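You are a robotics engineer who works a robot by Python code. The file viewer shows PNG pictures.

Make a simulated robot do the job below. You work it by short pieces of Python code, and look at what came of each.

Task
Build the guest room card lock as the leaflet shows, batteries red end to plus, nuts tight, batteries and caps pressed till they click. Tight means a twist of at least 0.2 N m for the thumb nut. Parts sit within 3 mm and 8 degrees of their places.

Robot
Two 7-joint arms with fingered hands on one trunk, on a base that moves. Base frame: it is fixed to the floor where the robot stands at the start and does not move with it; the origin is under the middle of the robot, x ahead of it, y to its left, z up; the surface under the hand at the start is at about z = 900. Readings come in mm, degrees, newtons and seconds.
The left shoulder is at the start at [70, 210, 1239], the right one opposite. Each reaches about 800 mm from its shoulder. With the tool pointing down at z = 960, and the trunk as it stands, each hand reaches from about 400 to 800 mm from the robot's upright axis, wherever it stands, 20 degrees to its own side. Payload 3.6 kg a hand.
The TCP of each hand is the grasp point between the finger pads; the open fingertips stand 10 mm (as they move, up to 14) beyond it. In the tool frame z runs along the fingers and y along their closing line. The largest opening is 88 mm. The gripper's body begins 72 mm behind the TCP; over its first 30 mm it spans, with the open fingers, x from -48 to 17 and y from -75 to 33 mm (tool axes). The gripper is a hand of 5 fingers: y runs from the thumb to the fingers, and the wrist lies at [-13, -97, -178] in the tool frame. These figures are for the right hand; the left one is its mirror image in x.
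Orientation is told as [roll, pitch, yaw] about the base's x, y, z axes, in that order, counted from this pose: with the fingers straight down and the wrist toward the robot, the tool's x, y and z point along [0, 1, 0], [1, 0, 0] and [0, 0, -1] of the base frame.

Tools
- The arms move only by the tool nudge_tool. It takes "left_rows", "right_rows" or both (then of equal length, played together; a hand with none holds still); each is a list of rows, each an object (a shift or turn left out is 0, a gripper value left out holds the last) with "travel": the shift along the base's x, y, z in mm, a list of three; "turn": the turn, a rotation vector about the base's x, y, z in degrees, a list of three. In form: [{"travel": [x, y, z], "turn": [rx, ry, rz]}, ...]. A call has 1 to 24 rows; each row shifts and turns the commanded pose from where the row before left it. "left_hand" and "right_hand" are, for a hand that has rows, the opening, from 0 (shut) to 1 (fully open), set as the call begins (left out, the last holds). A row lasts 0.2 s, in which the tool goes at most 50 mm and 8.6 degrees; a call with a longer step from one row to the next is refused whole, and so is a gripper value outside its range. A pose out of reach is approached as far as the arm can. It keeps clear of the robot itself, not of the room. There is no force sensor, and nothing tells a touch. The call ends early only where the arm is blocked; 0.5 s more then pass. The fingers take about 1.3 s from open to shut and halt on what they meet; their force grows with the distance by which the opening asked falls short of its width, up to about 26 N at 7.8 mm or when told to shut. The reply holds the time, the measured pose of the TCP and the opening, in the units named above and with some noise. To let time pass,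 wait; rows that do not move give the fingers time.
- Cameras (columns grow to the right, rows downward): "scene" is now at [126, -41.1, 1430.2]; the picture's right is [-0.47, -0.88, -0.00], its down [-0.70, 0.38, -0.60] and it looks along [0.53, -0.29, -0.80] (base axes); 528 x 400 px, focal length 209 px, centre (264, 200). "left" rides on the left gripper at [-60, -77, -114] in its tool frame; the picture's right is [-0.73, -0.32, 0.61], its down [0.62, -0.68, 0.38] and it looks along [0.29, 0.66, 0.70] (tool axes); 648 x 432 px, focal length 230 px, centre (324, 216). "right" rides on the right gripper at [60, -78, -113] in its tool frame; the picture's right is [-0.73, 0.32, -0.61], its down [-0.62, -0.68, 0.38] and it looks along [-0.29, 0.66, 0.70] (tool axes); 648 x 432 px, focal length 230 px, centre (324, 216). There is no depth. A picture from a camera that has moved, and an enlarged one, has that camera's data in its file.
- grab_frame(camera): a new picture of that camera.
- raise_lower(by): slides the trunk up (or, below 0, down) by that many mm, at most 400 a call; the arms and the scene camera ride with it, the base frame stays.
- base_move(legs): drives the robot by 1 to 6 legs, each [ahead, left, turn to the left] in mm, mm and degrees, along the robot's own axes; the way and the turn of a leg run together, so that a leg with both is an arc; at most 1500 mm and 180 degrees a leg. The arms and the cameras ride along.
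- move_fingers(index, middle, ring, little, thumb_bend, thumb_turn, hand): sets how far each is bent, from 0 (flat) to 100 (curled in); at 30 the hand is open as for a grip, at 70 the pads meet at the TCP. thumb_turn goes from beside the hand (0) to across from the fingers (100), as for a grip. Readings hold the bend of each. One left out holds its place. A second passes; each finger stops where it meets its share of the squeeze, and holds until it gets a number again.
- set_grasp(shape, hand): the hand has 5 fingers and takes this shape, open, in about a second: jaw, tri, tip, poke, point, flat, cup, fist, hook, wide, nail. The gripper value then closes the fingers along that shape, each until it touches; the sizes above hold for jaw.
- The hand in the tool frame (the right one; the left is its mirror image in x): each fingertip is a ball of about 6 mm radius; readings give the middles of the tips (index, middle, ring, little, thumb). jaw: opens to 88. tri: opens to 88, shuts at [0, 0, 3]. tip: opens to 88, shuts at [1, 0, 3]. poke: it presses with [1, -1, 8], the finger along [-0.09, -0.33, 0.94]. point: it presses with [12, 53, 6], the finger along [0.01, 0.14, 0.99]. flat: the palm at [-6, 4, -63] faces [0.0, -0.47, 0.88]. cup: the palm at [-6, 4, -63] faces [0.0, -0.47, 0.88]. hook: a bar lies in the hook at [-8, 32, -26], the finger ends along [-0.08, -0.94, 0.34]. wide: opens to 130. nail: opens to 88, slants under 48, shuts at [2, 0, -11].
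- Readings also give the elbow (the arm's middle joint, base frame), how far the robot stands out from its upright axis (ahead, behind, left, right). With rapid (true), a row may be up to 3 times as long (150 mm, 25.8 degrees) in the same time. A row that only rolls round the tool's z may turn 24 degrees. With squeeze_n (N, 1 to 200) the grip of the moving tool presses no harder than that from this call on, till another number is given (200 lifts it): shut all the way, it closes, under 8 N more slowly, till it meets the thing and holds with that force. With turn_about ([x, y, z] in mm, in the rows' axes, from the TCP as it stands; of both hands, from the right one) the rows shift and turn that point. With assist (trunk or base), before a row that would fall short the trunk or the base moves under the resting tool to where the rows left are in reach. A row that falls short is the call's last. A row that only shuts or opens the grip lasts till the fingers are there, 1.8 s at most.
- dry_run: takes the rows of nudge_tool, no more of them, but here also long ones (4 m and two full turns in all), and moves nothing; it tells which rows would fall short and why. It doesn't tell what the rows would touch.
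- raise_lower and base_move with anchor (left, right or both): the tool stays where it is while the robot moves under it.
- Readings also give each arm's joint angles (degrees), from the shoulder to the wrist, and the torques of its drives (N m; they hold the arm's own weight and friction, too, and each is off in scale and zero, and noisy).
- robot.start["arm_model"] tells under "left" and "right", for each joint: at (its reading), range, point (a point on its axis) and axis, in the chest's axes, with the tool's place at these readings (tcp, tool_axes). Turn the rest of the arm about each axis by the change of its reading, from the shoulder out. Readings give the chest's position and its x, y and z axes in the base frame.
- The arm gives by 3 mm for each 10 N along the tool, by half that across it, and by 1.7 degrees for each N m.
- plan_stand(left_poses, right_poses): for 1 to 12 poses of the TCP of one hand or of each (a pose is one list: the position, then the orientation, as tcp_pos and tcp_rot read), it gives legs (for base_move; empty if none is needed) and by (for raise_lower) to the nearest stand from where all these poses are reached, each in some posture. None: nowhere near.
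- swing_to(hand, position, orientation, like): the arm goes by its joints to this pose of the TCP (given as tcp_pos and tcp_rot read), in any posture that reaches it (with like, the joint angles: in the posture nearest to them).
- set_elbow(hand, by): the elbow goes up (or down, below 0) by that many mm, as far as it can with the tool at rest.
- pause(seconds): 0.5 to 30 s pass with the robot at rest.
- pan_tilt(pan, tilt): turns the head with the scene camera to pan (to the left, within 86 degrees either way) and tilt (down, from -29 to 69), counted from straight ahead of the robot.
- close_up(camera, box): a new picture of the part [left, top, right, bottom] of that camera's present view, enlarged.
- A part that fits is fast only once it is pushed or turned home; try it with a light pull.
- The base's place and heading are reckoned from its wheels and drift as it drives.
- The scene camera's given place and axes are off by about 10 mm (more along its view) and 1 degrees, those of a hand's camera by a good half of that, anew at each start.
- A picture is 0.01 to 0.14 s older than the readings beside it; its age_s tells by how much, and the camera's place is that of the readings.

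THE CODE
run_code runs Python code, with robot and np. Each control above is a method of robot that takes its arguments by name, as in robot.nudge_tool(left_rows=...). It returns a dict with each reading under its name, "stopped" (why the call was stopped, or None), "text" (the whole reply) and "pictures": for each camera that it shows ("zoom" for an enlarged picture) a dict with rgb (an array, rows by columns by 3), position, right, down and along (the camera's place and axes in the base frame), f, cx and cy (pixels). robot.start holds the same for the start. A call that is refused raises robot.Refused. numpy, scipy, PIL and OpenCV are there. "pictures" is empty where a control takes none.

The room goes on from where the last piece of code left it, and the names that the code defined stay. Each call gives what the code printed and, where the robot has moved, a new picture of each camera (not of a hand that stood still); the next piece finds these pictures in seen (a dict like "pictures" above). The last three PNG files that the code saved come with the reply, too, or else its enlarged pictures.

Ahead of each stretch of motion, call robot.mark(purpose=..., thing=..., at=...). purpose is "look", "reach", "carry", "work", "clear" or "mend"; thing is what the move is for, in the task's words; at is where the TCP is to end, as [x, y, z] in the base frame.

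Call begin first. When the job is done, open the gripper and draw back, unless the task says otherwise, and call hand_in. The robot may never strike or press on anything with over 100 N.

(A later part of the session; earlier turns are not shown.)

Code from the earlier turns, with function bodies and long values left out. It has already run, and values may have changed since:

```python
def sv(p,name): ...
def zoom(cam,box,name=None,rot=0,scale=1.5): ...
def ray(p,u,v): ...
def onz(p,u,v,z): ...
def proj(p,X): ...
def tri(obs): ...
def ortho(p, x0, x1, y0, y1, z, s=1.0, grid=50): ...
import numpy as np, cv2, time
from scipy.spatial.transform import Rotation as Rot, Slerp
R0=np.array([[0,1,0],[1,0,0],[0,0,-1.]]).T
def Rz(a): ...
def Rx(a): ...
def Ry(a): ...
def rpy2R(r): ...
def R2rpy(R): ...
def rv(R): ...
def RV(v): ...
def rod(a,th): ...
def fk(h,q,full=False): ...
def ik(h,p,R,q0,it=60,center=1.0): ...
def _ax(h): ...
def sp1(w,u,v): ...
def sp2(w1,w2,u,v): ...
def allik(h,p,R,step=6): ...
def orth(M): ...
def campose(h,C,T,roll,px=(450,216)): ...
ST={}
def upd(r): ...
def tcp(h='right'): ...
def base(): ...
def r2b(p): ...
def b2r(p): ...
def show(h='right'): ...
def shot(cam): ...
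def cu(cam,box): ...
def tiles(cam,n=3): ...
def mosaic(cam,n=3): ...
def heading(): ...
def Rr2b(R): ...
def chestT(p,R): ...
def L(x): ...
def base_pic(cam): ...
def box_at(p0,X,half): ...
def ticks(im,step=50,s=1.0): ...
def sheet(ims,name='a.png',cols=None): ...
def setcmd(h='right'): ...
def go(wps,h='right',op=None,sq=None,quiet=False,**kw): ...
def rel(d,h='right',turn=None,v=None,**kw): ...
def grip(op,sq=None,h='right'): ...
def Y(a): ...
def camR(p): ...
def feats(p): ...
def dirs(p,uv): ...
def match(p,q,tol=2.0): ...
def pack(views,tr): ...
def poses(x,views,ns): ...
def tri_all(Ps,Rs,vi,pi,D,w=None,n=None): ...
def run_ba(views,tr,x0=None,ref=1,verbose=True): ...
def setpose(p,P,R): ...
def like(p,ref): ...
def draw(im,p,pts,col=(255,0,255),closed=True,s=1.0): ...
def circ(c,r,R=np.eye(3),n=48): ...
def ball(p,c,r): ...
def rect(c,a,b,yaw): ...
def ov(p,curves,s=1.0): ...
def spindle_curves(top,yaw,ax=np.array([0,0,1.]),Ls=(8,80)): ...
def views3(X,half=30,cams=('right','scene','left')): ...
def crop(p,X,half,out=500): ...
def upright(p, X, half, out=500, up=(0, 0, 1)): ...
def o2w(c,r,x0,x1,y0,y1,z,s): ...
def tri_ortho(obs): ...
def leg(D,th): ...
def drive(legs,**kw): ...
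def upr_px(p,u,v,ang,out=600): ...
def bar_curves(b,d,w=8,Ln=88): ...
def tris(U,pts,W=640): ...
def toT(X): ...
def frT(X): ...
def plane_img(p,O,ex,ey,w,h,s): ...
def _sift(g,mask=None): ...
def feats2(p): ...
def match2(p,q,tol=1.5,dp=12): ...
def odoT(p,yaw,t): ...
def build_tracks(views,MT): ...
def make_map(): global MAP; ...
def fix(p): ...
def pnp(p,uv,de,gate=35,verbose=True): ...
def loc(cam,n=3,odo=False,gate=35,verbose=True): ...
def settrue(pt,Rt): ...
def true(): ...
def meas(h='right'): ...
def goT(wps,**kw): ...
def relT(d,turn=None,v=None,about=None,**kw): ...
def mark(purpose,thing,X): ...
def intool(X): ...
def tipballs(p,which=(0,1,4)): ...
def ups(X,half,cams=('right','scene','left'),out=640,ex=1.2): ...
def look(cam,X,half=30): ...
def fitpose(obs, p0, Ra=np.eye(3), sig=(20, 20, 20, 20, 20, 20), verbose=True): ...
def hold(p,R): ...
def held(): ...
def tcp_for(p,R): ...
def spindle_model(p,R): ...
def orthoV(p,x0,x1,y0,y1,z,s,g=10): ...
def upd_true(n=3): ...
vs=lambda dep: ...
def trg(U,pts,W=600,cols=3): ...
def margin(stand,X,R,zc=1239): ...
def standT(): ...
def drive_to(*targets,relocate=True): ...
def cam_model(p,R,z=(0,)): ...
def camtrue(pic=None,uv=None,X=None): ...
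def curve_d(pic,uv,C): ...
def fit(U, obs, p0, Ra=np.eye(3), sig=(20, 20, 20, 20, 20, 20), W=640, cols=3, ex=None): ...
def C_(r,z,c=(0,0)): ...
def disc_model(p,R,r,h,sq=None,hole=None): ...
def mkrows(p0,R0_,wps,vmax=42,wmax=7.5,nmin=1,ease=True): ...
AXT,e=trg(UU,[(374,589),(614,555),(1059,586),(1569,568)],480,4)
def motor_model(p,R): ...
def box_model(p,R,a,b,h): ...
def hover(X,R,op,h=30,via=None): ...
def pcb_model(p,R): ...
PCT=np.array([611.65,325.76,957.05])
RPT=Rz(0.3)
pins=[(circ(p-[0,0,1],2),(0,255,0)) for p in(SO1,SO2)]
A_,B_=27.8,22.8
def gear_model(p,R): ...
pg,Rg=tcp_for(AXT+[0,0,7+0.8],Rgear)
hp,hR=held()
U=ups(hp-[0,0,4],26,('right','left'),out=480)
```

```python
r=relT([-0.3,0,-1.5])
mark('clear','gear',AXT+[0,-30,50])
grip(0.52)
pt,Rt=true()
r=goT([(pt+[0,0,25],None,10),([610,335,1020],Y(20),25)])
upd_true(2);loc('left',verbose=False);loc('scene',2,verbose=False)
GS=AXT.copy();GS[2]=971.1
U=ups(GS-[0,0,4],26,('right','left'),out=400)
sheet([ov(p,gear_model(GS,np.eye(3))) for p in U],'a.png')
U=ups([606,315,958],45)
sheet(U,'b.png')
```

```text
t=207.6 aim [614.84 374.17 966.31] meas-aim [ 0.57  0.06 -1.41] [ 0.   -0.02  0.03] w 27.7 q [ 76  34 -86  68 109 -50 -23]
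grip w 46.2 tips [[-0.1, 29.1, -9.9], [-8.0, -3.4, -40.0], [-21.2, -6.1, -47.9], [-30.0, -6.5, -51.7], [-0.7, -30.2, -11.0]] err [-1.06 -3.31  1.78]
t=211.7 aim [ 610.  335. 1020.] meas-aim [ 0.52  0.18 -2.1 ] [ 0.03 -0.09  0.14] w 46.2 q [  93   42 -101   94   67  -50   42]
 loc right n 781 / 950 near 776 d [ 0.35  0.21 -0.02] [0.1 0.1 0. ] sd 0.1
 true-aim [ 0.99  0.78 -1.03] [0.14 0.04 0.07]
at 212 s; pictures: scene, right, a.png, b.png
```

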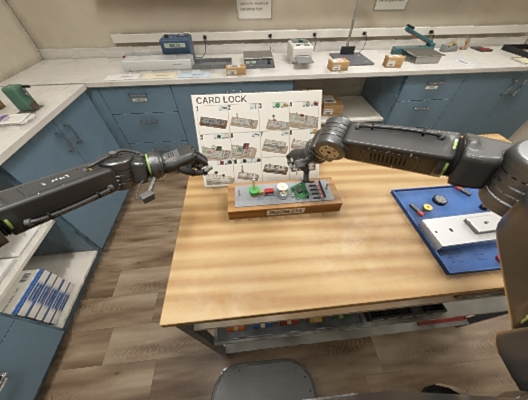

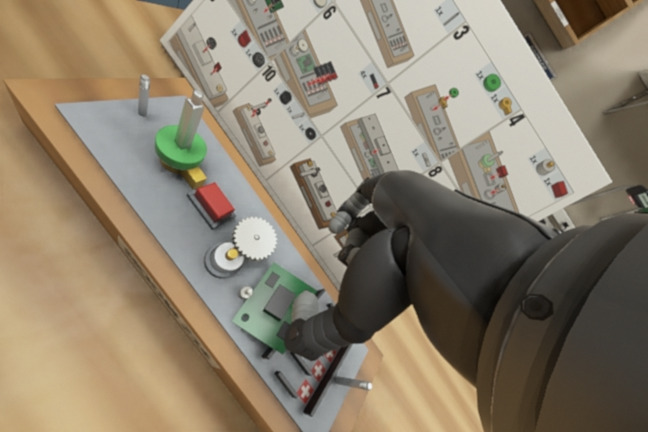

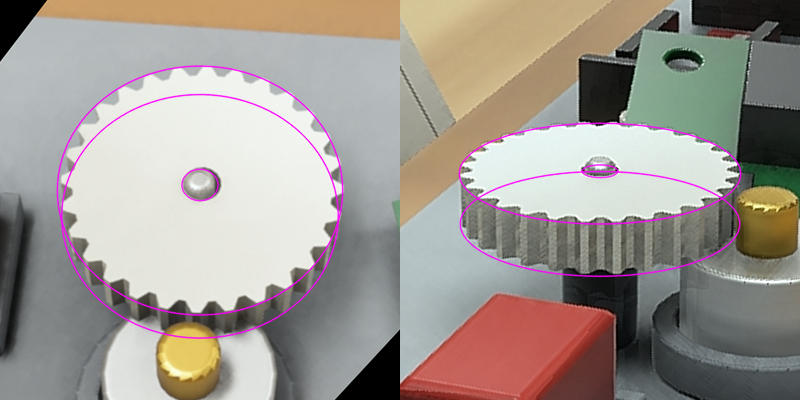

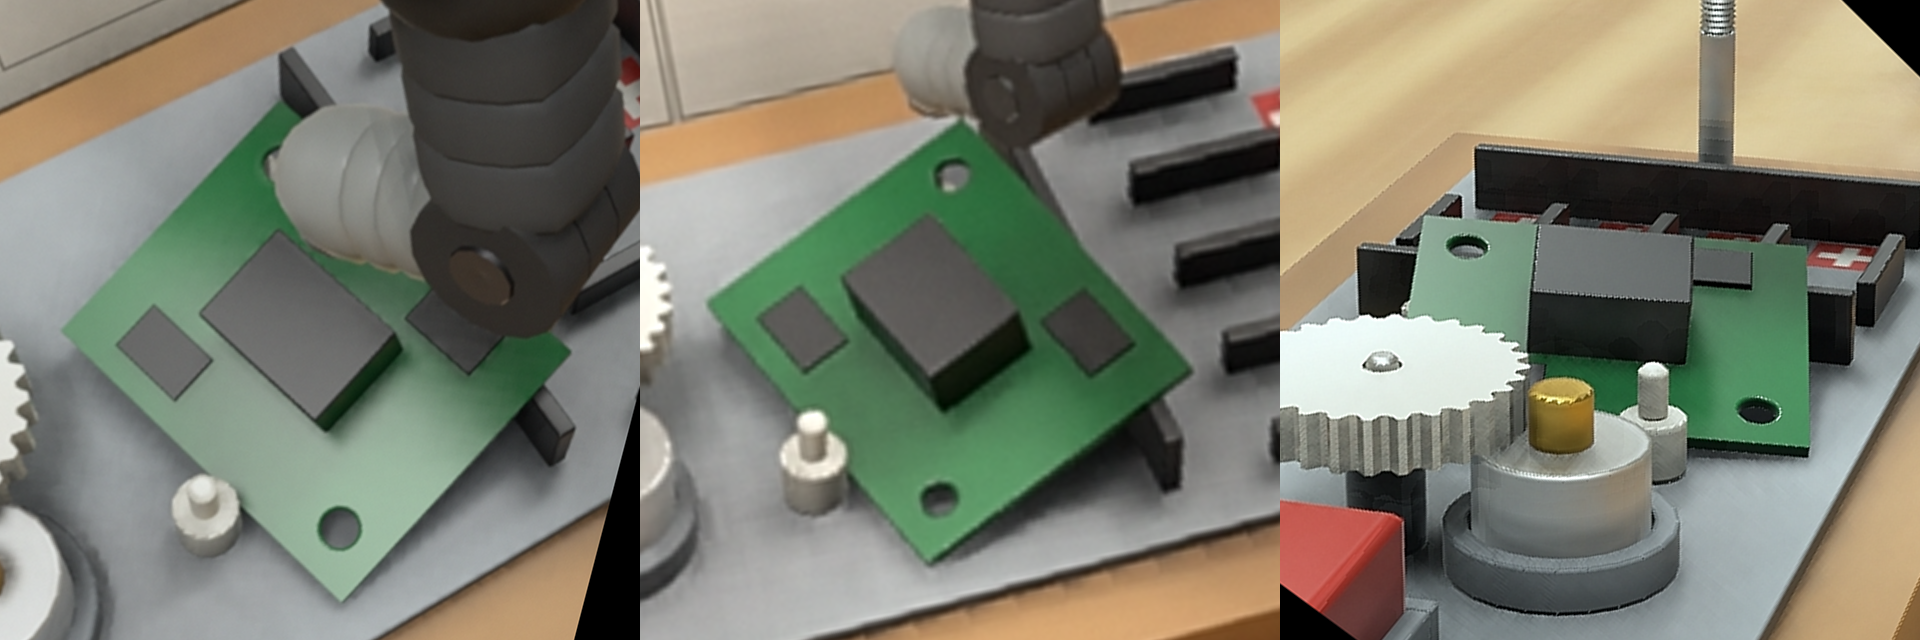

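```python
obs=[((A_,B_,0),[(62,330),(707,302)]),((-A_,B_,0),[(342,601),(930,560),(1809,447)]),((-A_,-B_,0),[(570,352),(1192,370),(1807,245)]),((A_,-B_,0),[(962,119),(1423,216)]),((-21.1,15.9,0),[(339,528),(939,498),(1758,410)]),((21.1,-15.9,0),[(953,175),(1468,247)])]
PB,PBR=fit(U,obs,np.array([604,316,957.]),Rz(19),sig=(20,20,20,30,30,30))
Rp=PBR@R0;n=PBR[:,2]
pg=PB+n*11.8+Rp[:,1]*0.7
print(R2rpy(Rp),margin(standT(),pg,Rp))
mark('mend','circuit board',pg)
r=upd(robot.set_grasp(shape='tri',hand='right'))
r=goT([(pg+n*30,Rp,14,6),(pg+n*18,Rp,5)],op=0.35)
upd_true(2);loc('left',2,verbose=False);print(ST['right_fingertips'],intool(PB))
U=ups(PB+n*12,42,('right','left'),out=560)
sheet([ov(p,pcb_model(PB,PBR)+tipballs(p)) for p in U])
```

```text
fit [603.82 317.97 958.35] tilt/yaw [-15.52  -8.43  13.37] ex [] sd [0.06 0.06 0.08 0.28 0.17 0.11] rms 0.18 max 0.48
[-17.09  -4.34  15.18] (24, [98, 34, -120, 100, 42, -56, 69])
t=214.7 aim [600.12 326.04 986.81] meas-aim [ 0.12 -1.03 -1.01] [-0.    0.35 -0.12] w 31.0 q [  92   38 -108  102   41  -63   62]
 loc right n 611 / 754 near 607 d [-0.09 -0.13  0.29] [ 0.02  0.02 -0.02] sd 0.15
 true-aim [-0.45 -0.92 -0.33] [-0.13  0.29 -0.19]
[[7.0, 21.6, 2.8], [-7.1, 20.9, 2.7], [-21.4, -6.0, -46.2], [-30.1, -6.8, -51.8], [-0.8, -23.1, 3.0]] [ 0.69  0.18 29.31]
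at 215 s; pictures: scene, right, a.png
```

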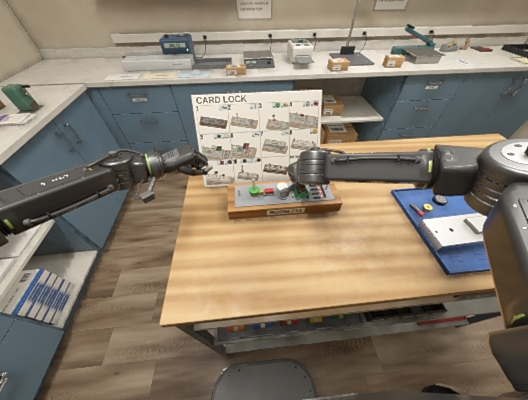

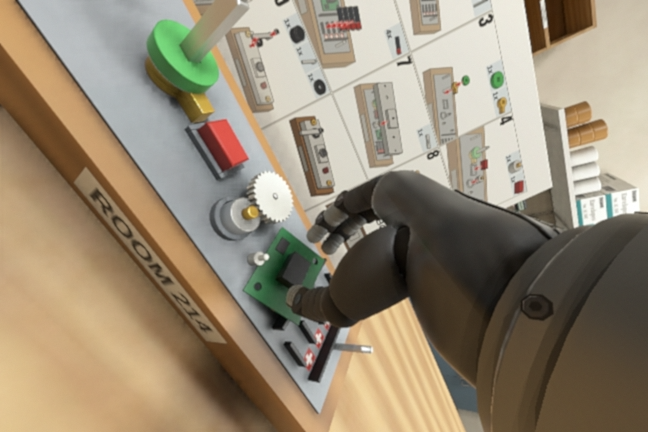

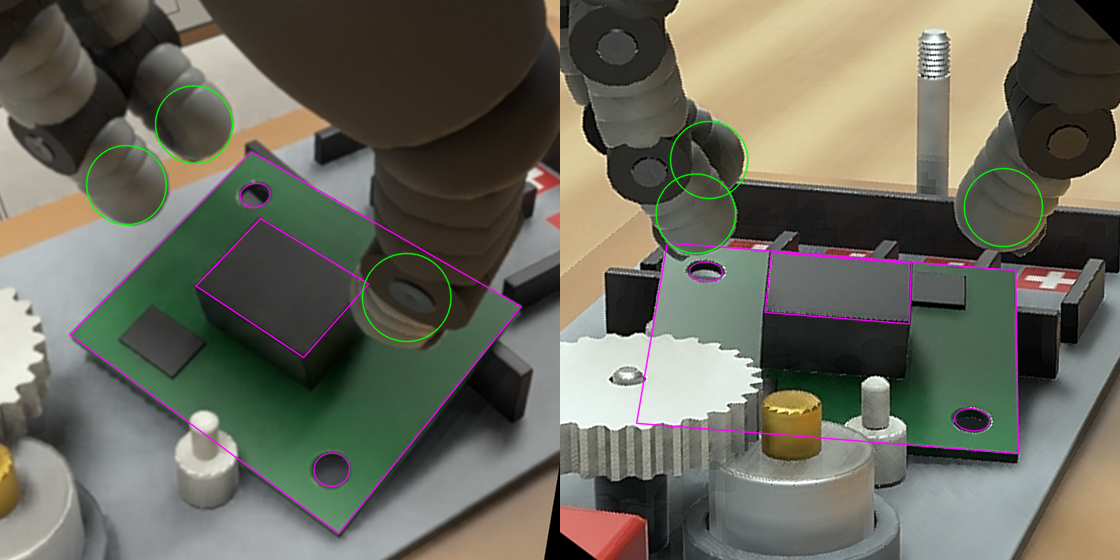

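```python
r=goT([(pg+n*6,Rp,5),(pg,Rp,3)])
upd_true(2);print(intool(PB))
grip(0,sq=7)
hold(PB,PBR)
pt,Rt=true()
p2,R2=tcp_for(PCT+[0,0,20],RPT)
r=goT([(pt+[0,-1,10],None,4),(pt+[0,-2,20],None,7),(p2,R2,8,5.5),(p2-[0,0,7],R2,3.5)])
upd_true(2);loc('left',2,verbose=False)
hp,hR=held();print(ST['right_fingertips'])
U=ups(hp-[0,0,0],40,('right','left'),out=800)
sheet([ov(p,pcb_model(hp,hR)+pins) for p in U])
```

```text
t=216.2 aim [602.76 321.28 969.65] meas-aim [-0.98 -1.13 -1.85] [-0.31 -0.05 -0.15] w 31.0 q [  90   38 -108  101   39  -62   62]
 loc right n 604 / 749 near 602 d [0.23 0.83 0.93] [ 0.11 -0.04 -0.08] sd 0.16
 true-aim [ 0.61 -0.12 -0.67] [-0.18 -0.1  -0.2 ]
[ 0.09 -1.2  11.04]
grip w 18.5 tips [[8.3, 14.1, 2.6], [-7.0, 15.7, 3.3], [-19.3, -6.1, -51.1], [-30.2, -7.4, -55.4], [0.4, -15.8, 1.4]] err [-2.27 -3.42 -0.52]
t=220.5 aim [612.86 325.72 981.09] meas-aim [-1.47 -0.95 -0.09] [ 0.12 -0.31  0.23] w 18.7 q [  89   40 -102   96   52  -59   69]
 loc right n 615 / 773 near 547 d [0.35 0.5  1.15] [-0.01 -0.06 -0.01] sd 0.06
 true-aim [-0.95  0.42  0.03] [ 0.14 -0.36  0.19]
[[8.3, 14.1, 2.6], [-7.5, 13.5, 2.4], [-21.1, -5.8, -54.6], [-31.6, -5.0, -58.3], [2.0, -15.6, 2.0]]
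at 221 s; pictures: scene, right, a.png
```

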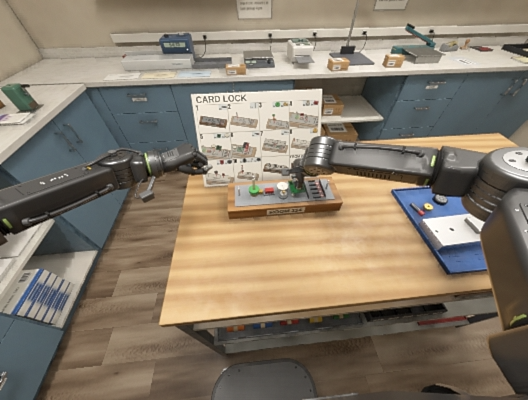

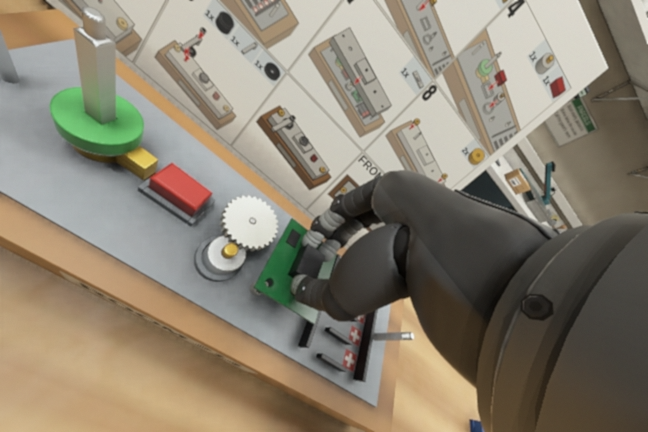

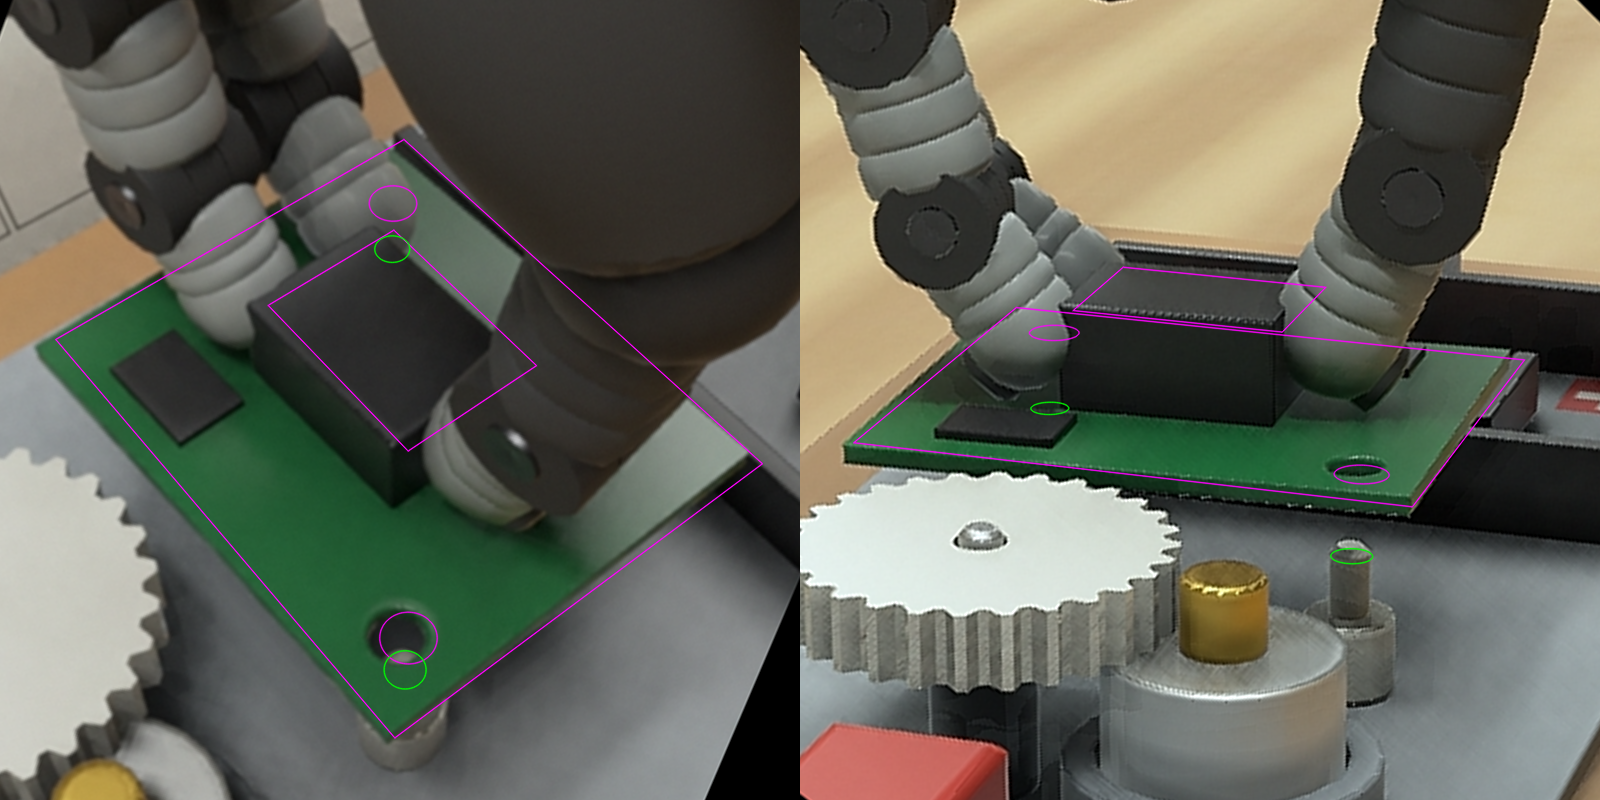

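```python
obs=[((A_,B_,0),[(36,347),(845,446)]),((A_,-B_,0),[(391,146)]),((-A_,-B_,0),[(750,453),(1508,351)]),((-A_,B_,0),[(381,735),(1411,498)]),((-21.1,15.9,0),[(399,634),(1356,467)]),((10.8,7.8,10.5),[(248,305)]),((-10.8,7.8,10.5),[(390,444),(1275,322)])]
hp,hR=fit(U,obs,hp,hR,W=800);hold(hp,hR)
pg,Rg=tcp_for(PCT+[0,0,7.1+0.8],RPT)
r=goT([(pg+[0,0,2],Rg,2),(pg,Rg,1)])
upd_true(2);loc('left',2,verbose=False)
hp,hR=held();print(hp-PCT,Rot.from_matrix(hR).as_euler('zyx',degrees=True)[::-1])
U=ups(hp-[0,0,0],40,('right','left'),out=700)
sheet([ov(p,pcb_model(hp,hR)+pins) for p in U])
```

```text
fit [611.39 327.69 970.84] tilt/yaw [0.4  0.87 1.62] ex [] sd [0.08 0.1  0.11 0.25 0.21 0.19] rms 0.28 max 0.71
t=221.8 aim [611.98 324.27 975.24] meas-aim [-0.54 -0.55 -0.84] [ 0.39  0.11 -0.04] w 18.7 q [  88   40 -103   96   50  -59   72]
 loc right n 607 / 772 near 546 d [-0.04 -0.03  0.3 ] [-0.01  0.    0.02] sd 0.06
 true-aim [0.34 0.07 0.14] [0.35 0.1  0.  ]
[0.32 0.13 8.05] [0.35 0.1  0.3 ]
at 222 s; pictures: scene, right, a.png
```

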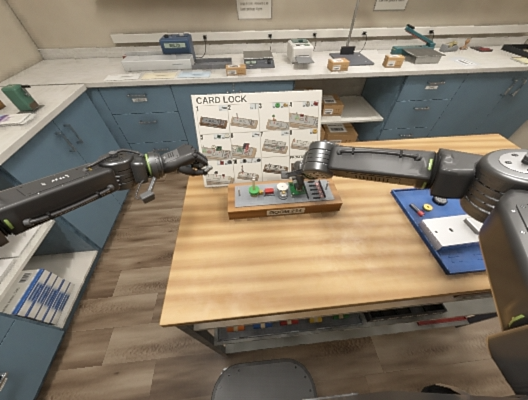

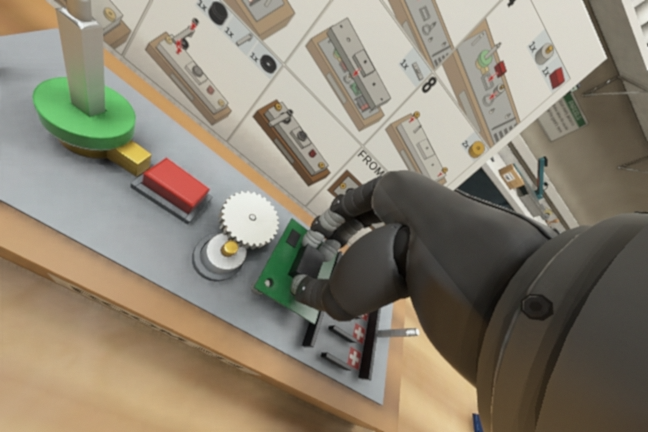

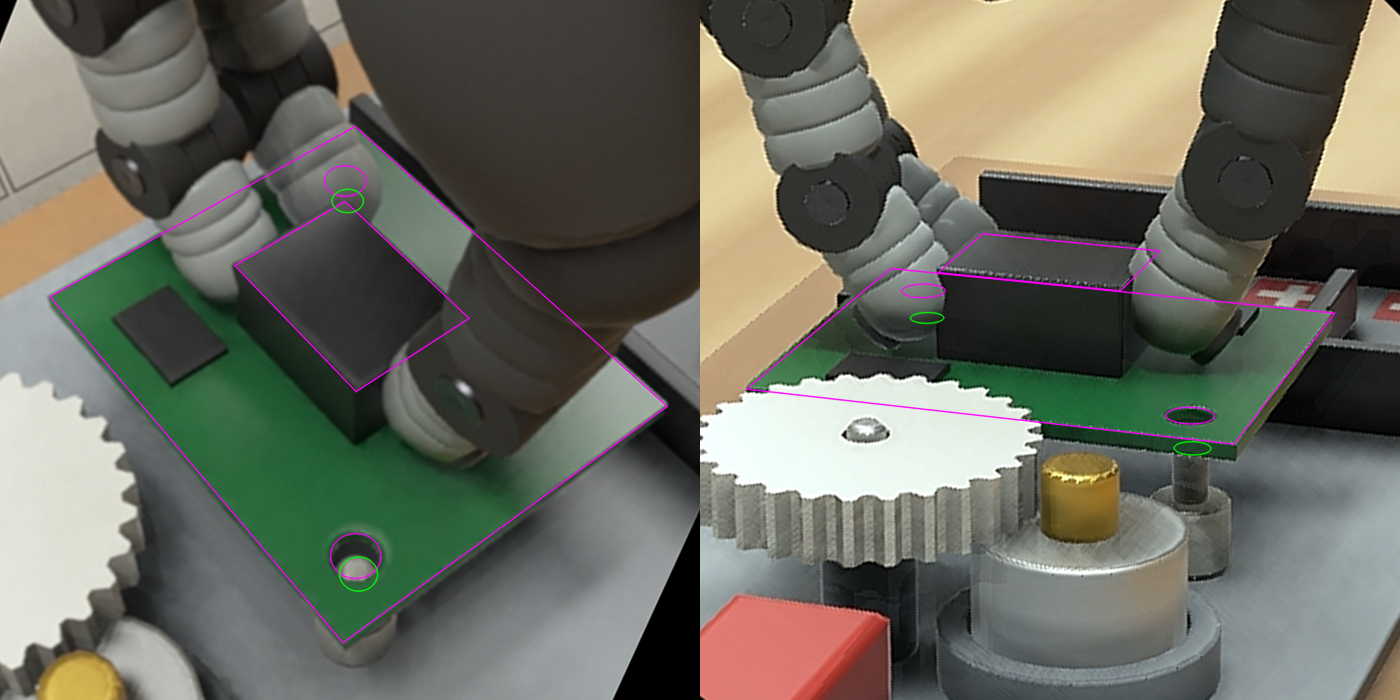

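```python
import inspect
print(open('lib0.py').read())
print(true(), held())
```

```text
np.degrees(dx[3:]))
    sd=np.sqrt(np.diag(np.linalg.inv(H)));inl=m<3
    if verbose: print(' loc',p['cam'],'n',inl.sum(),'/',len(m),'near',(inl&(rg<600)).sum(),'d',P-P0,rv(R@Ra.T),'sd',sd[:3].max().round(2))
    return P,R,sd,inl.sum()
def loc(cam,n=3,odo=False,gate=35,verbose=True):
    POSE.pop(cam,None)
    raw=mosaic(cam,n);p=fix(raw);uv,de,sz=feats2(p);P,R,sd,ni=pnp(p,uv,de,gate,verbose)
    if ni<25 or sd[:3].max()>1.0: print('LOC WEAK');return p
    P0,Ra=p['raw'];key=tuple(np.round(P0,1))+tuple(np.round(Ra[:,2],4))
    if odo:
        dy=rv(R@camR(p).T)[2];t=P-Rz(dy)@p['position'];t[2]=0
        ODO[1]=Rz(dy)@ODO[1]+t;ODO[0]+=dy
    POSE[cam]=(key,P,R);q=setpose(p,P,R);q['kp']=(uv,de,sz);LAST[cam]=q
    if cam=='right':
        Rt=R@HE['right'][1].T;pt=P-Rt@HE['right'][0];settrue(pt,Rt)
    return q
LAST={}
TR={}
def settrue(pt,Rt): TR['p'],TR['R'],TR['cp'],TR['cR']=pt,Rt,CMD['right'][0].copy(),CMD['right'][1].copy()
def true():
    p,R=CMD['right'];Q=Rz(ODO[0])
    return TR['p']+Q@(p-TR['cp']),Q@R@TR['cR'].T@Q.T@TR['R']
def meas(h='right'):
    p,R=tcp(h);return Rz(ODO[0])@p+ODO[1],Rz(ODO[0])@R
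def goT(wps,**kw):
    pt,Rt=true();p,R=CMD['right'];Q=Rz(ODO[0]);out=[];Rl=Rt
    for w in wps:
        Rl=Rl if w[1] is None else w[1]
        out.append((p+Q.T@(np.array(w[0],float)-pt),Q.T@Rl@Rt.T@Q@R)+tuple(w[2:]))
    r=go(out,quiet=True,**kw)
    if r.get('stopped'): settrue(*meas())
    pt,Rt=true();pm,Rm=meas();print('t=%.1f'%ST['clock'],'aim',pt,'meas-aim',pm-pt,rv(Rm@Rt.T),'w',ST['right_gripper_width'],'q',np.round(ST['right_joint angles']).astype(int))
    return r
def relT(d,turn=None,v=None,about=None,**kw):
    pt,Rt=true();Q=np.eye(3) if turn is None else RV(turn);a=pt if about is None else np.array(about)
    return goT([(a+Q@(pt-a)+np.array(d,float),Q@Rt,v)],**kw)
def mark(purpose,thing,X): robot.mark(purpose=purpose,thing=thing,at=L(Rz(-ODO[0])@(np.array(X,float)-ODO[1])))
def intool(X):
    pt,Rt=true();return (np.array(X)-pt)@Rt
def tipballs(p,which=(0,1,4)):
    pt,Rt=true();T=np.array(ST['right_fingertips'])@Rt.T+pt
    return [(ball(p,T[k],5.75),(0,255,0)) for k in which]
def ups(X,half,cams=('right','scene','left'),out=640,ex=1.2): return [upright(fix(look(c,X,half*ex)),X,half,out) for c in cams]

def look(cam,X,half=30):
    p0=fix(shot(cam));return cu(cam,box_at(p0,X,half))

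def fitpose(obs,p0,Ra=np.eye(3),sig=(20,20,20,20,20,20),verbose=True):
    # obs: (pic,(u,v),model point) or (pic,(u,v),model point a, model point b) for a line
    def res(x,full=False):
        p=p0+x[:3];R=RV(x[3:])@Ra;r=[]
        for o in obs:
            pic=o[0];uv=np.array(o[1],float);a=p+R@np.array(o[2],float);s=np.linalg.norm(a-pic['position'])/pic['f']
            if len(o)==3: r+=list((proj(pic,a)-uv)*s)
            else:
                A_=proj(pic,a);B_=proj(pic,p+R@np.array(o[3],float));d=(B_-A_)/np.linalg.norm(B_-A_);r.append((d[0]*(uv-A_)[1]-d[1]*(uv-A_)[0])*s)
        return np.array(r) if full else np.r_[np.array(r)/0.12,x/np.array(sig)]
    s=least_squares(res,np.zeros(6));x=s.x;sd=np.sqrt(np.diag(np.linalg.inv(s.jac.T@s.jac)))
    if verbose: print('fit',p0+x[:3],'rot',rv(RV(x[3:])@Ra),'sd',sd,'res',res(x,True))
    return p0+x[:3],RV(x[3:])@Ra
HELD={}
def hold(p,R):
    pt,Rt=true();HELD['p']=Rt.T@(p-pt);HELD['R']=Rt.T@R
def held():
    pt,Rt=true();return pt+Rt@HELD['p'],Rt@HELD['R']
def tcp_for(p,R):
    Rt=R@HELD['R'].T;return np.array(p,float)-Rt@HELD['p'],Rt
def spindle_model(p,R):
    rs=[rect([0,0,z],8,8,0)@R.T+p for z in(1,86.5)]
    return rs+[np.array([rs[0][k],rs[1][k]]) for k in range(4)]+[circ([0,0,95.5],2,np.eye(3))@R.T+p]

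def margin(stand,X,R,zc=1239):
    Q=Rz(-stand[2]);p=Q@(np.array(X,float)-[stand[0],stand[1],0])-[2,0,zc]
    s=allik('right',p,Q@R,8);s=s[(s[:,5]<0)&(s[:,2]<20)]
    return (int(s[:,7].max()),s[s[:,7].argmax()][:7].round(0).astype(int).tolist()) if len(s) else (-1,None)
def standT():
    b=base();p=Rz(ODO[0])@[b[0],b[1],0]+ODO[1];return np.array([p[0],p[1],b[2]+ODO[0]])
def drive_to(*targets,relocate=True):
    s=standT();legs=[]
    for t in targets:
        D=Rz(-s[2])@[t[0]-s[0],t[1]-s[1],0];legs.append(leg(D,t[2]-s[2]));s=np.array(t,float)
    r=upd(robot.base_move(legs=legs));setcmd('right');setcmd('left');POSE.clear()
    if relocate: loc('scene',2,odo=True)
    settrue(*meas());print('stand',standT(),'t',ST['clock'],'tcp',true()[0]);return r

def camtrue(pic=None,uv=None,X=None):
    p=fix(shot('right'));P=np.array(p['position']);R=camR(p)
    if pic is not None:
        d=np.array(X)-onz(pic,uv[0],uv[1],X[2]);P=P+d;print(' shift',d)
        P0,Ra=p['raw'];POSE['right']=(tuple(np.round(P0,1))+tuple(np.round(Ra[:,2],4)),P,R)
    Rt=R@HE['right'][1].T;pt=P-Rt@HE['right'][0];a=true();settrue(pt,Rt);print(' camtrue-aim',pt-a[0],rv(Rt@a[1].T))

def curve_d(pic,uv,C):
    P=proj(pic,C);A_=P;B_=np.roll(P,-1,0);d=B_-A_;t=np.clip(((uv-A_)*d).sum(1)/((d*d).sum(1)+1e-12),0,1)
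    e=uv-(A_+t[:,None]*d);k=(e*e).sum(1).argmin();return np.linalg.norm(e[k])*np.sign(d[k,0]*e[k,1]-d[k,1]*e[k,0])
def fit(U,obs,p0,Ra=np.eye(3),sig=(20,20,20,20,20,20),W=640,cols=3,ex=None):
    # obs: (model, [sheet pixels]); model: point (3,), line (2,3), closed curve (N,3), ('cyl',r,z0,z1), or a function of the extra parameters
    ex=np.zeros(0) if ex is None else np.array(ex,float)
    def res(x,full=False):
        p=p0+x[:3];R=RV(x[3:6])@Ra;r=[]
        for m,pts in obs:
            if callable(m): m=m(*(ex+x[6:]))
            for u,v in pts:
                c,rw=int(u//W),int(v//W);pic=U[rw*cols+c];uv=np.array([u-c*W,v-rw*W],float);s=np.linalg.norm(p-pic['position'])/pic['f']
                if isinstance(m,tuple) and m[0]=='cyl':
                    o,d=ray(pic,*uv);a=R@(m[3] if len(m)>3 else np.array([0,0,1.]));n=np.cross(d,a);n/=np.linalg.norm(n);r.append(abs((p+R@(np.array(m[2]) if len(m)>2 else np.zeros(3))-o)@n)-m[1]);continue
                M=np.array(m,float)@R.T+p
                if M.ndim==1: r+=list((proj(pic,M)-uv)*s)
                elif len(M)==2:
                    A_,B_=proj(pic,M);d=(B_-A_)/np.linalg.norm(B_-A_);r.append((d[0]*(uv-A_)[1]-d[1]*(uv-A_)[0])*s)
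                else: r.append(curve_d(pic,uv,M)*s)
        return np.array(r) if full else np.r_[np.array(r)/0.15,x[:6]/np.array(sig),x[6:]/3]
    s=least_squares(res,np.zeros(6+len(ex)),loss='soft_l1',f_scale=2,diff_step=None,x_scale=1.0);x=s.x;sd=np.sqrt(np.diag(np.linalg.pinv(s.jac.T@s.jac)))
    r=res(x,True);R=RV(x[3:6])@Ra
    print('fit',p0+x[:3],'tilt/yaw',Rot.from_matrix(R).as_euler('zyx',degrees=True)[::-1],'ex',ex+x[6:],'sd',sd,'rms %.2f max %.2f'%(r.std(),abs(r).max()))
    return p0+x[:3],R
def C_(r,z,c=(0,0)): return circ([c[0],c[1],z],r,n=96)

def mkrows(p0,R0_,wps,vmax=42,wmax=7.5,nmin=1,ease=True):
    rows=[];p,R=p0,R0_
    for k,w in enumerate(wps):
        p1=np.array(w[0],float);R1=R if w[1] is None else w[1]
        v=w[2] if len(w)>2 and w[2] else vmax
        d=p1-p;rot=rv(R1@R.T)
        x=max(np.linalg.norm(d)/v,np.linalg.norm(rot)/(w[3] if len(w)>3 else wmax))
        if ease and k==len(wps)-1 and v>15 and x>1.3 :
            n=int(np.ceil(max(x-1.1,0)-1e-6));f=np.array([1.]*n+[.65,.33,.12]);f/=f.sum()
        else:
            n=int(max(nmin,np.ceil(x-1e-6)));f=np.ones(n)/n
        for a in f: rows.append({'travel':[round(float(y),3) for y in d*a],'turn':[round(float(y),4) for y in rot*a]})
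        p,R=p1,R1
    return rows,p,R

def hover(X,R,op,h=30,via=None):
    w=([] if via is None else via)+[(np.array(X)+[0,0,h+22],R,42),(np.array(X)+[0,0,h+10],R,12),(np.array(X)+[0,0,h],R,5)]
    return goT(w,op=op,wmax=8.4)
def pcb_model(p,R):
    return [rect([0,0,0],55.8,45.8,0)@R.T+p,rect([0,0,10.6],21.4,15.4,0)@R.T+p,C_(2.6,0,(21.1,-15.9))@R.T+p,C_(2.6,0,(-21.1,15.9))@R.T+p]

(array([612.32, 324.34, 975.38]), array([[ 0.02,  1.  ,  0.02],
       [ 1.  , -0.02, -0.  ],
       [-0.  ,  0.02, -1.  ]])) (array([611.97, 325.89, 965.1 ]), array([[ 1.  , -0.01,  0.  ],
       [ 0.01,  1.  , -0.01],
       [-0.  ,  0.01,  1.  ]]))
at 222 s; pictures: none, as the robot has not moved
```

```python
mark('mend','circuit board',true()[0]+[-0.2,-0.1,-7.3])
relT([-0.2,-0.1,-7.3],v=1.6)
upd_true(3)
print(held()[0]-PCT)
U=ups(PCT,40)
p,R=held()
sheet([ov(u,[(c,(255,0,0)) for c in pcb_model(PCT,RPT)]) for u in U],'a.png',3)
```

```text
t=223.0 aim [612.12 324.24 968.08] meas-aim [-0.55 -0.58 -0.88] [-0.06  0.01  0.06] w 18.7 q [  87   39 -103   95   49  -59   73]
 loc right n 588 / 788 near 440 d [ 0.58 -0.08  0.23] [-0.05  0.07 -0.03] sd 0.04
 true-aim [ 0.39 -0.51 -0.1 ] [-0.04 -0.01  0.01]
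[ 0.51 -0.49  0.64]
at 223 s; pictures: scene, right, a.png
```

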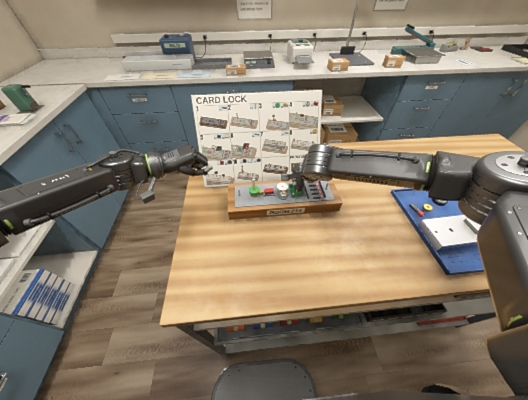

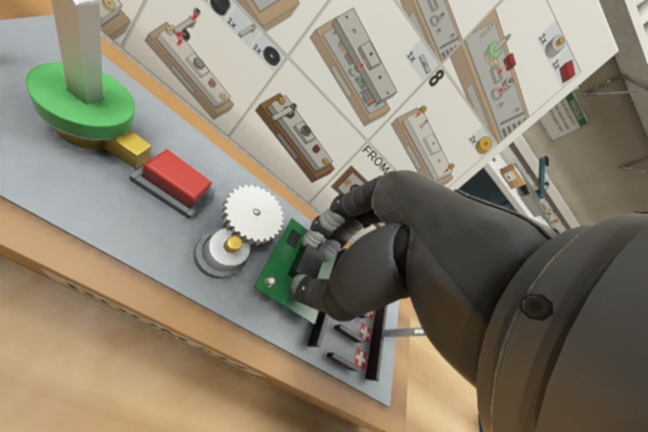

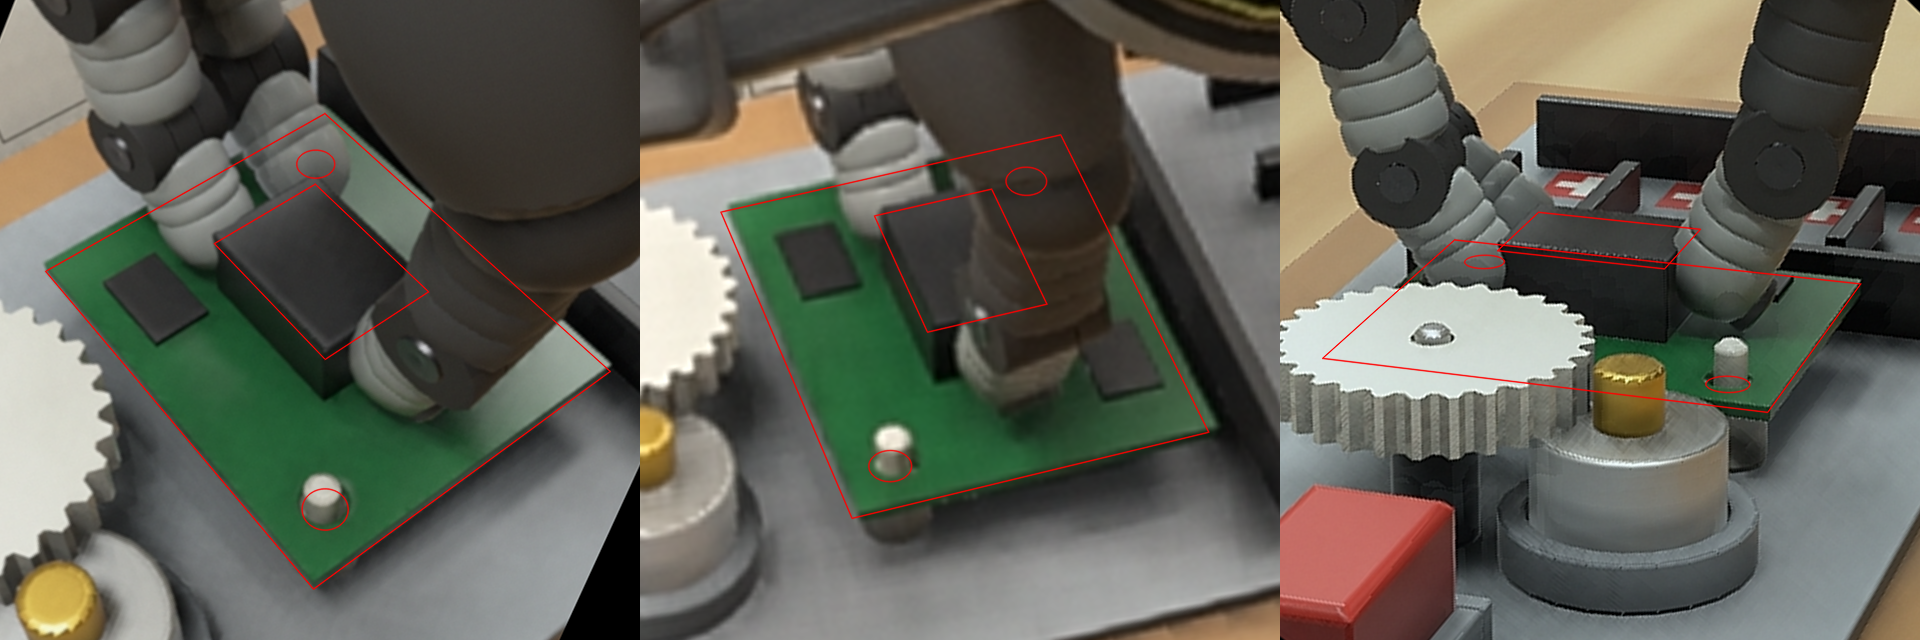

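```python
mark('clear','circuit board',true()[0]+[0,0,40])
grip(0.32)
print(ST['right_gripper_width'],ST['right_fingertips'])
U=ups(PCT,40)
sheet([ov(u,[(c,(255,0,0)) for c in pcb_model(PCT,RPT)]) for u in U],'a.png',3)
```

```text
grip w 28.3 tips [[8.1, 18.9, 4.0], [-7.5, 18.0, 2.9], [-21.1, -5.8, -54.6], [-31.6, -5.0, -58.3], [0.8, -22.5, 1.7]] err [-1.85 -2.2  -0.15]
28.3 [[8.1, 18.9, 4.0], [-7.5, 18.0, 2.9], [-21.1, -5.8, -54.6], [-31.6, -5.0, -58.3], [0.8, -22.5, 1.7]]
at 224 s; pictures: scene, right, a.png
```

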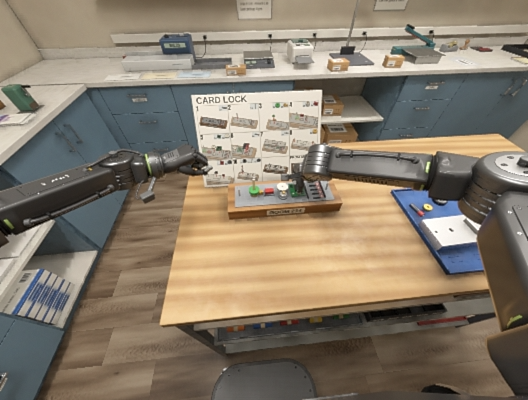

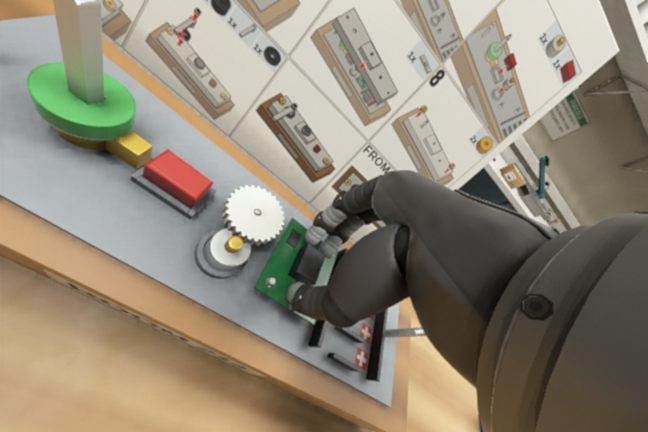

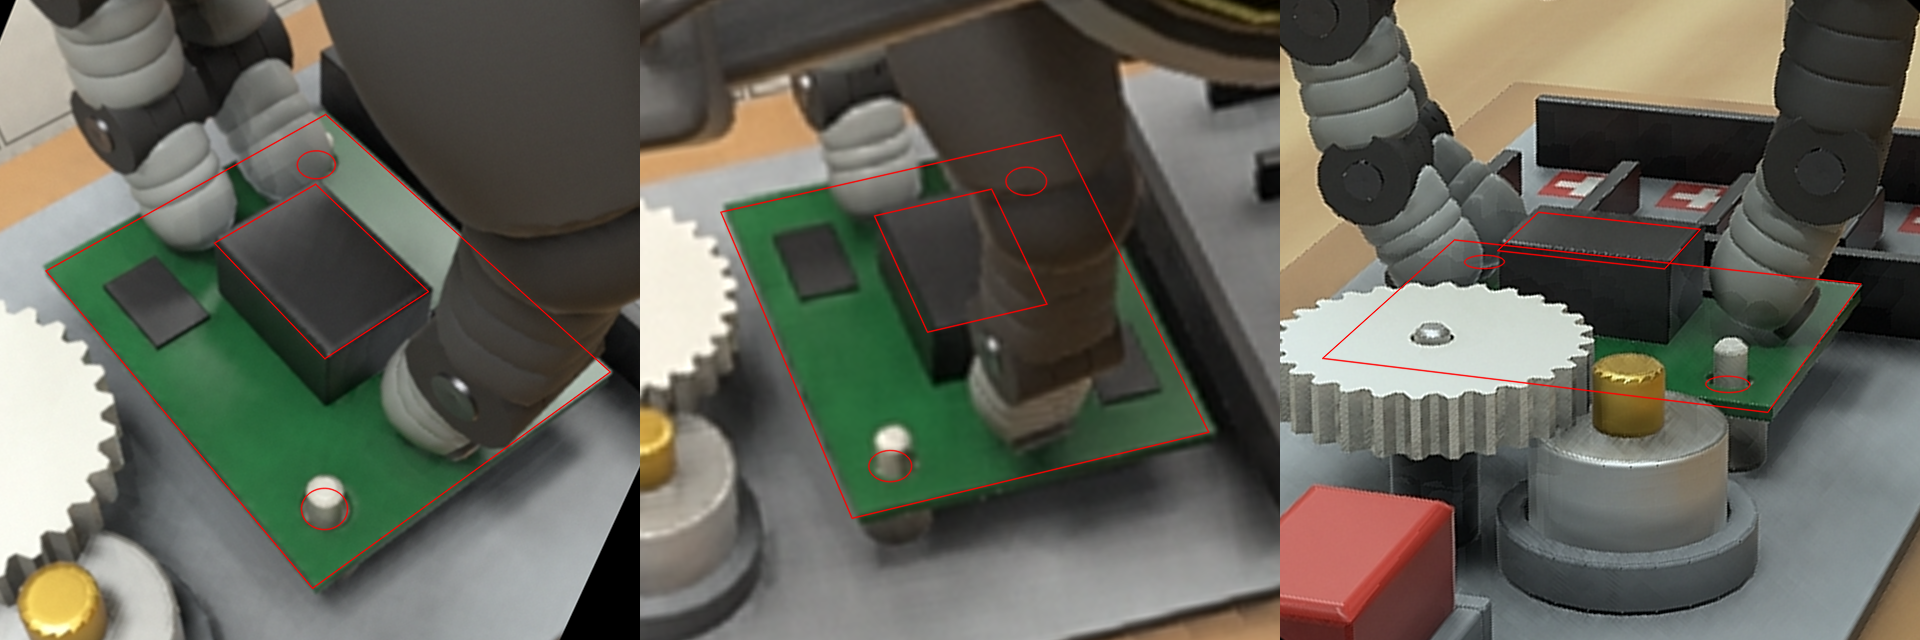

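```python
p,R=true()
goT([(p+[0,0,12],R,4),(p+[0,0,30],R,9),(p+[0,-10,65],R,20)])
upd_true(3)
U=ups(PCT,40)
sheet([ov(u,[(c,(255,0,0)) for c in pcb_model(PCT,RPT)]) for u in U],'a.png',3)
BAY=np.array([612,268,950.])
UB=ups(BAY,48)
sheet(UB,'b.png',3)
```

```text
t=226.6 aim [ 612.51  313.73 1032.98] meas-aim [ 0.83 -1.23 -0.58] [-0.01  0.02 -0.05] w 29.2 q [  94   42 -101   98   56  -63   67]
 loc right n 780 / 1050 near 636 d [ 0.54 -0.44  0.29] [-0.03 -0.01 -0.12] sd 0.05
 true-aim [ 0.56  0.4  -0.12] [ 0.01 -0.02 -0.01]
at 227 s; pictures: scene, right, a.png, b.png
```

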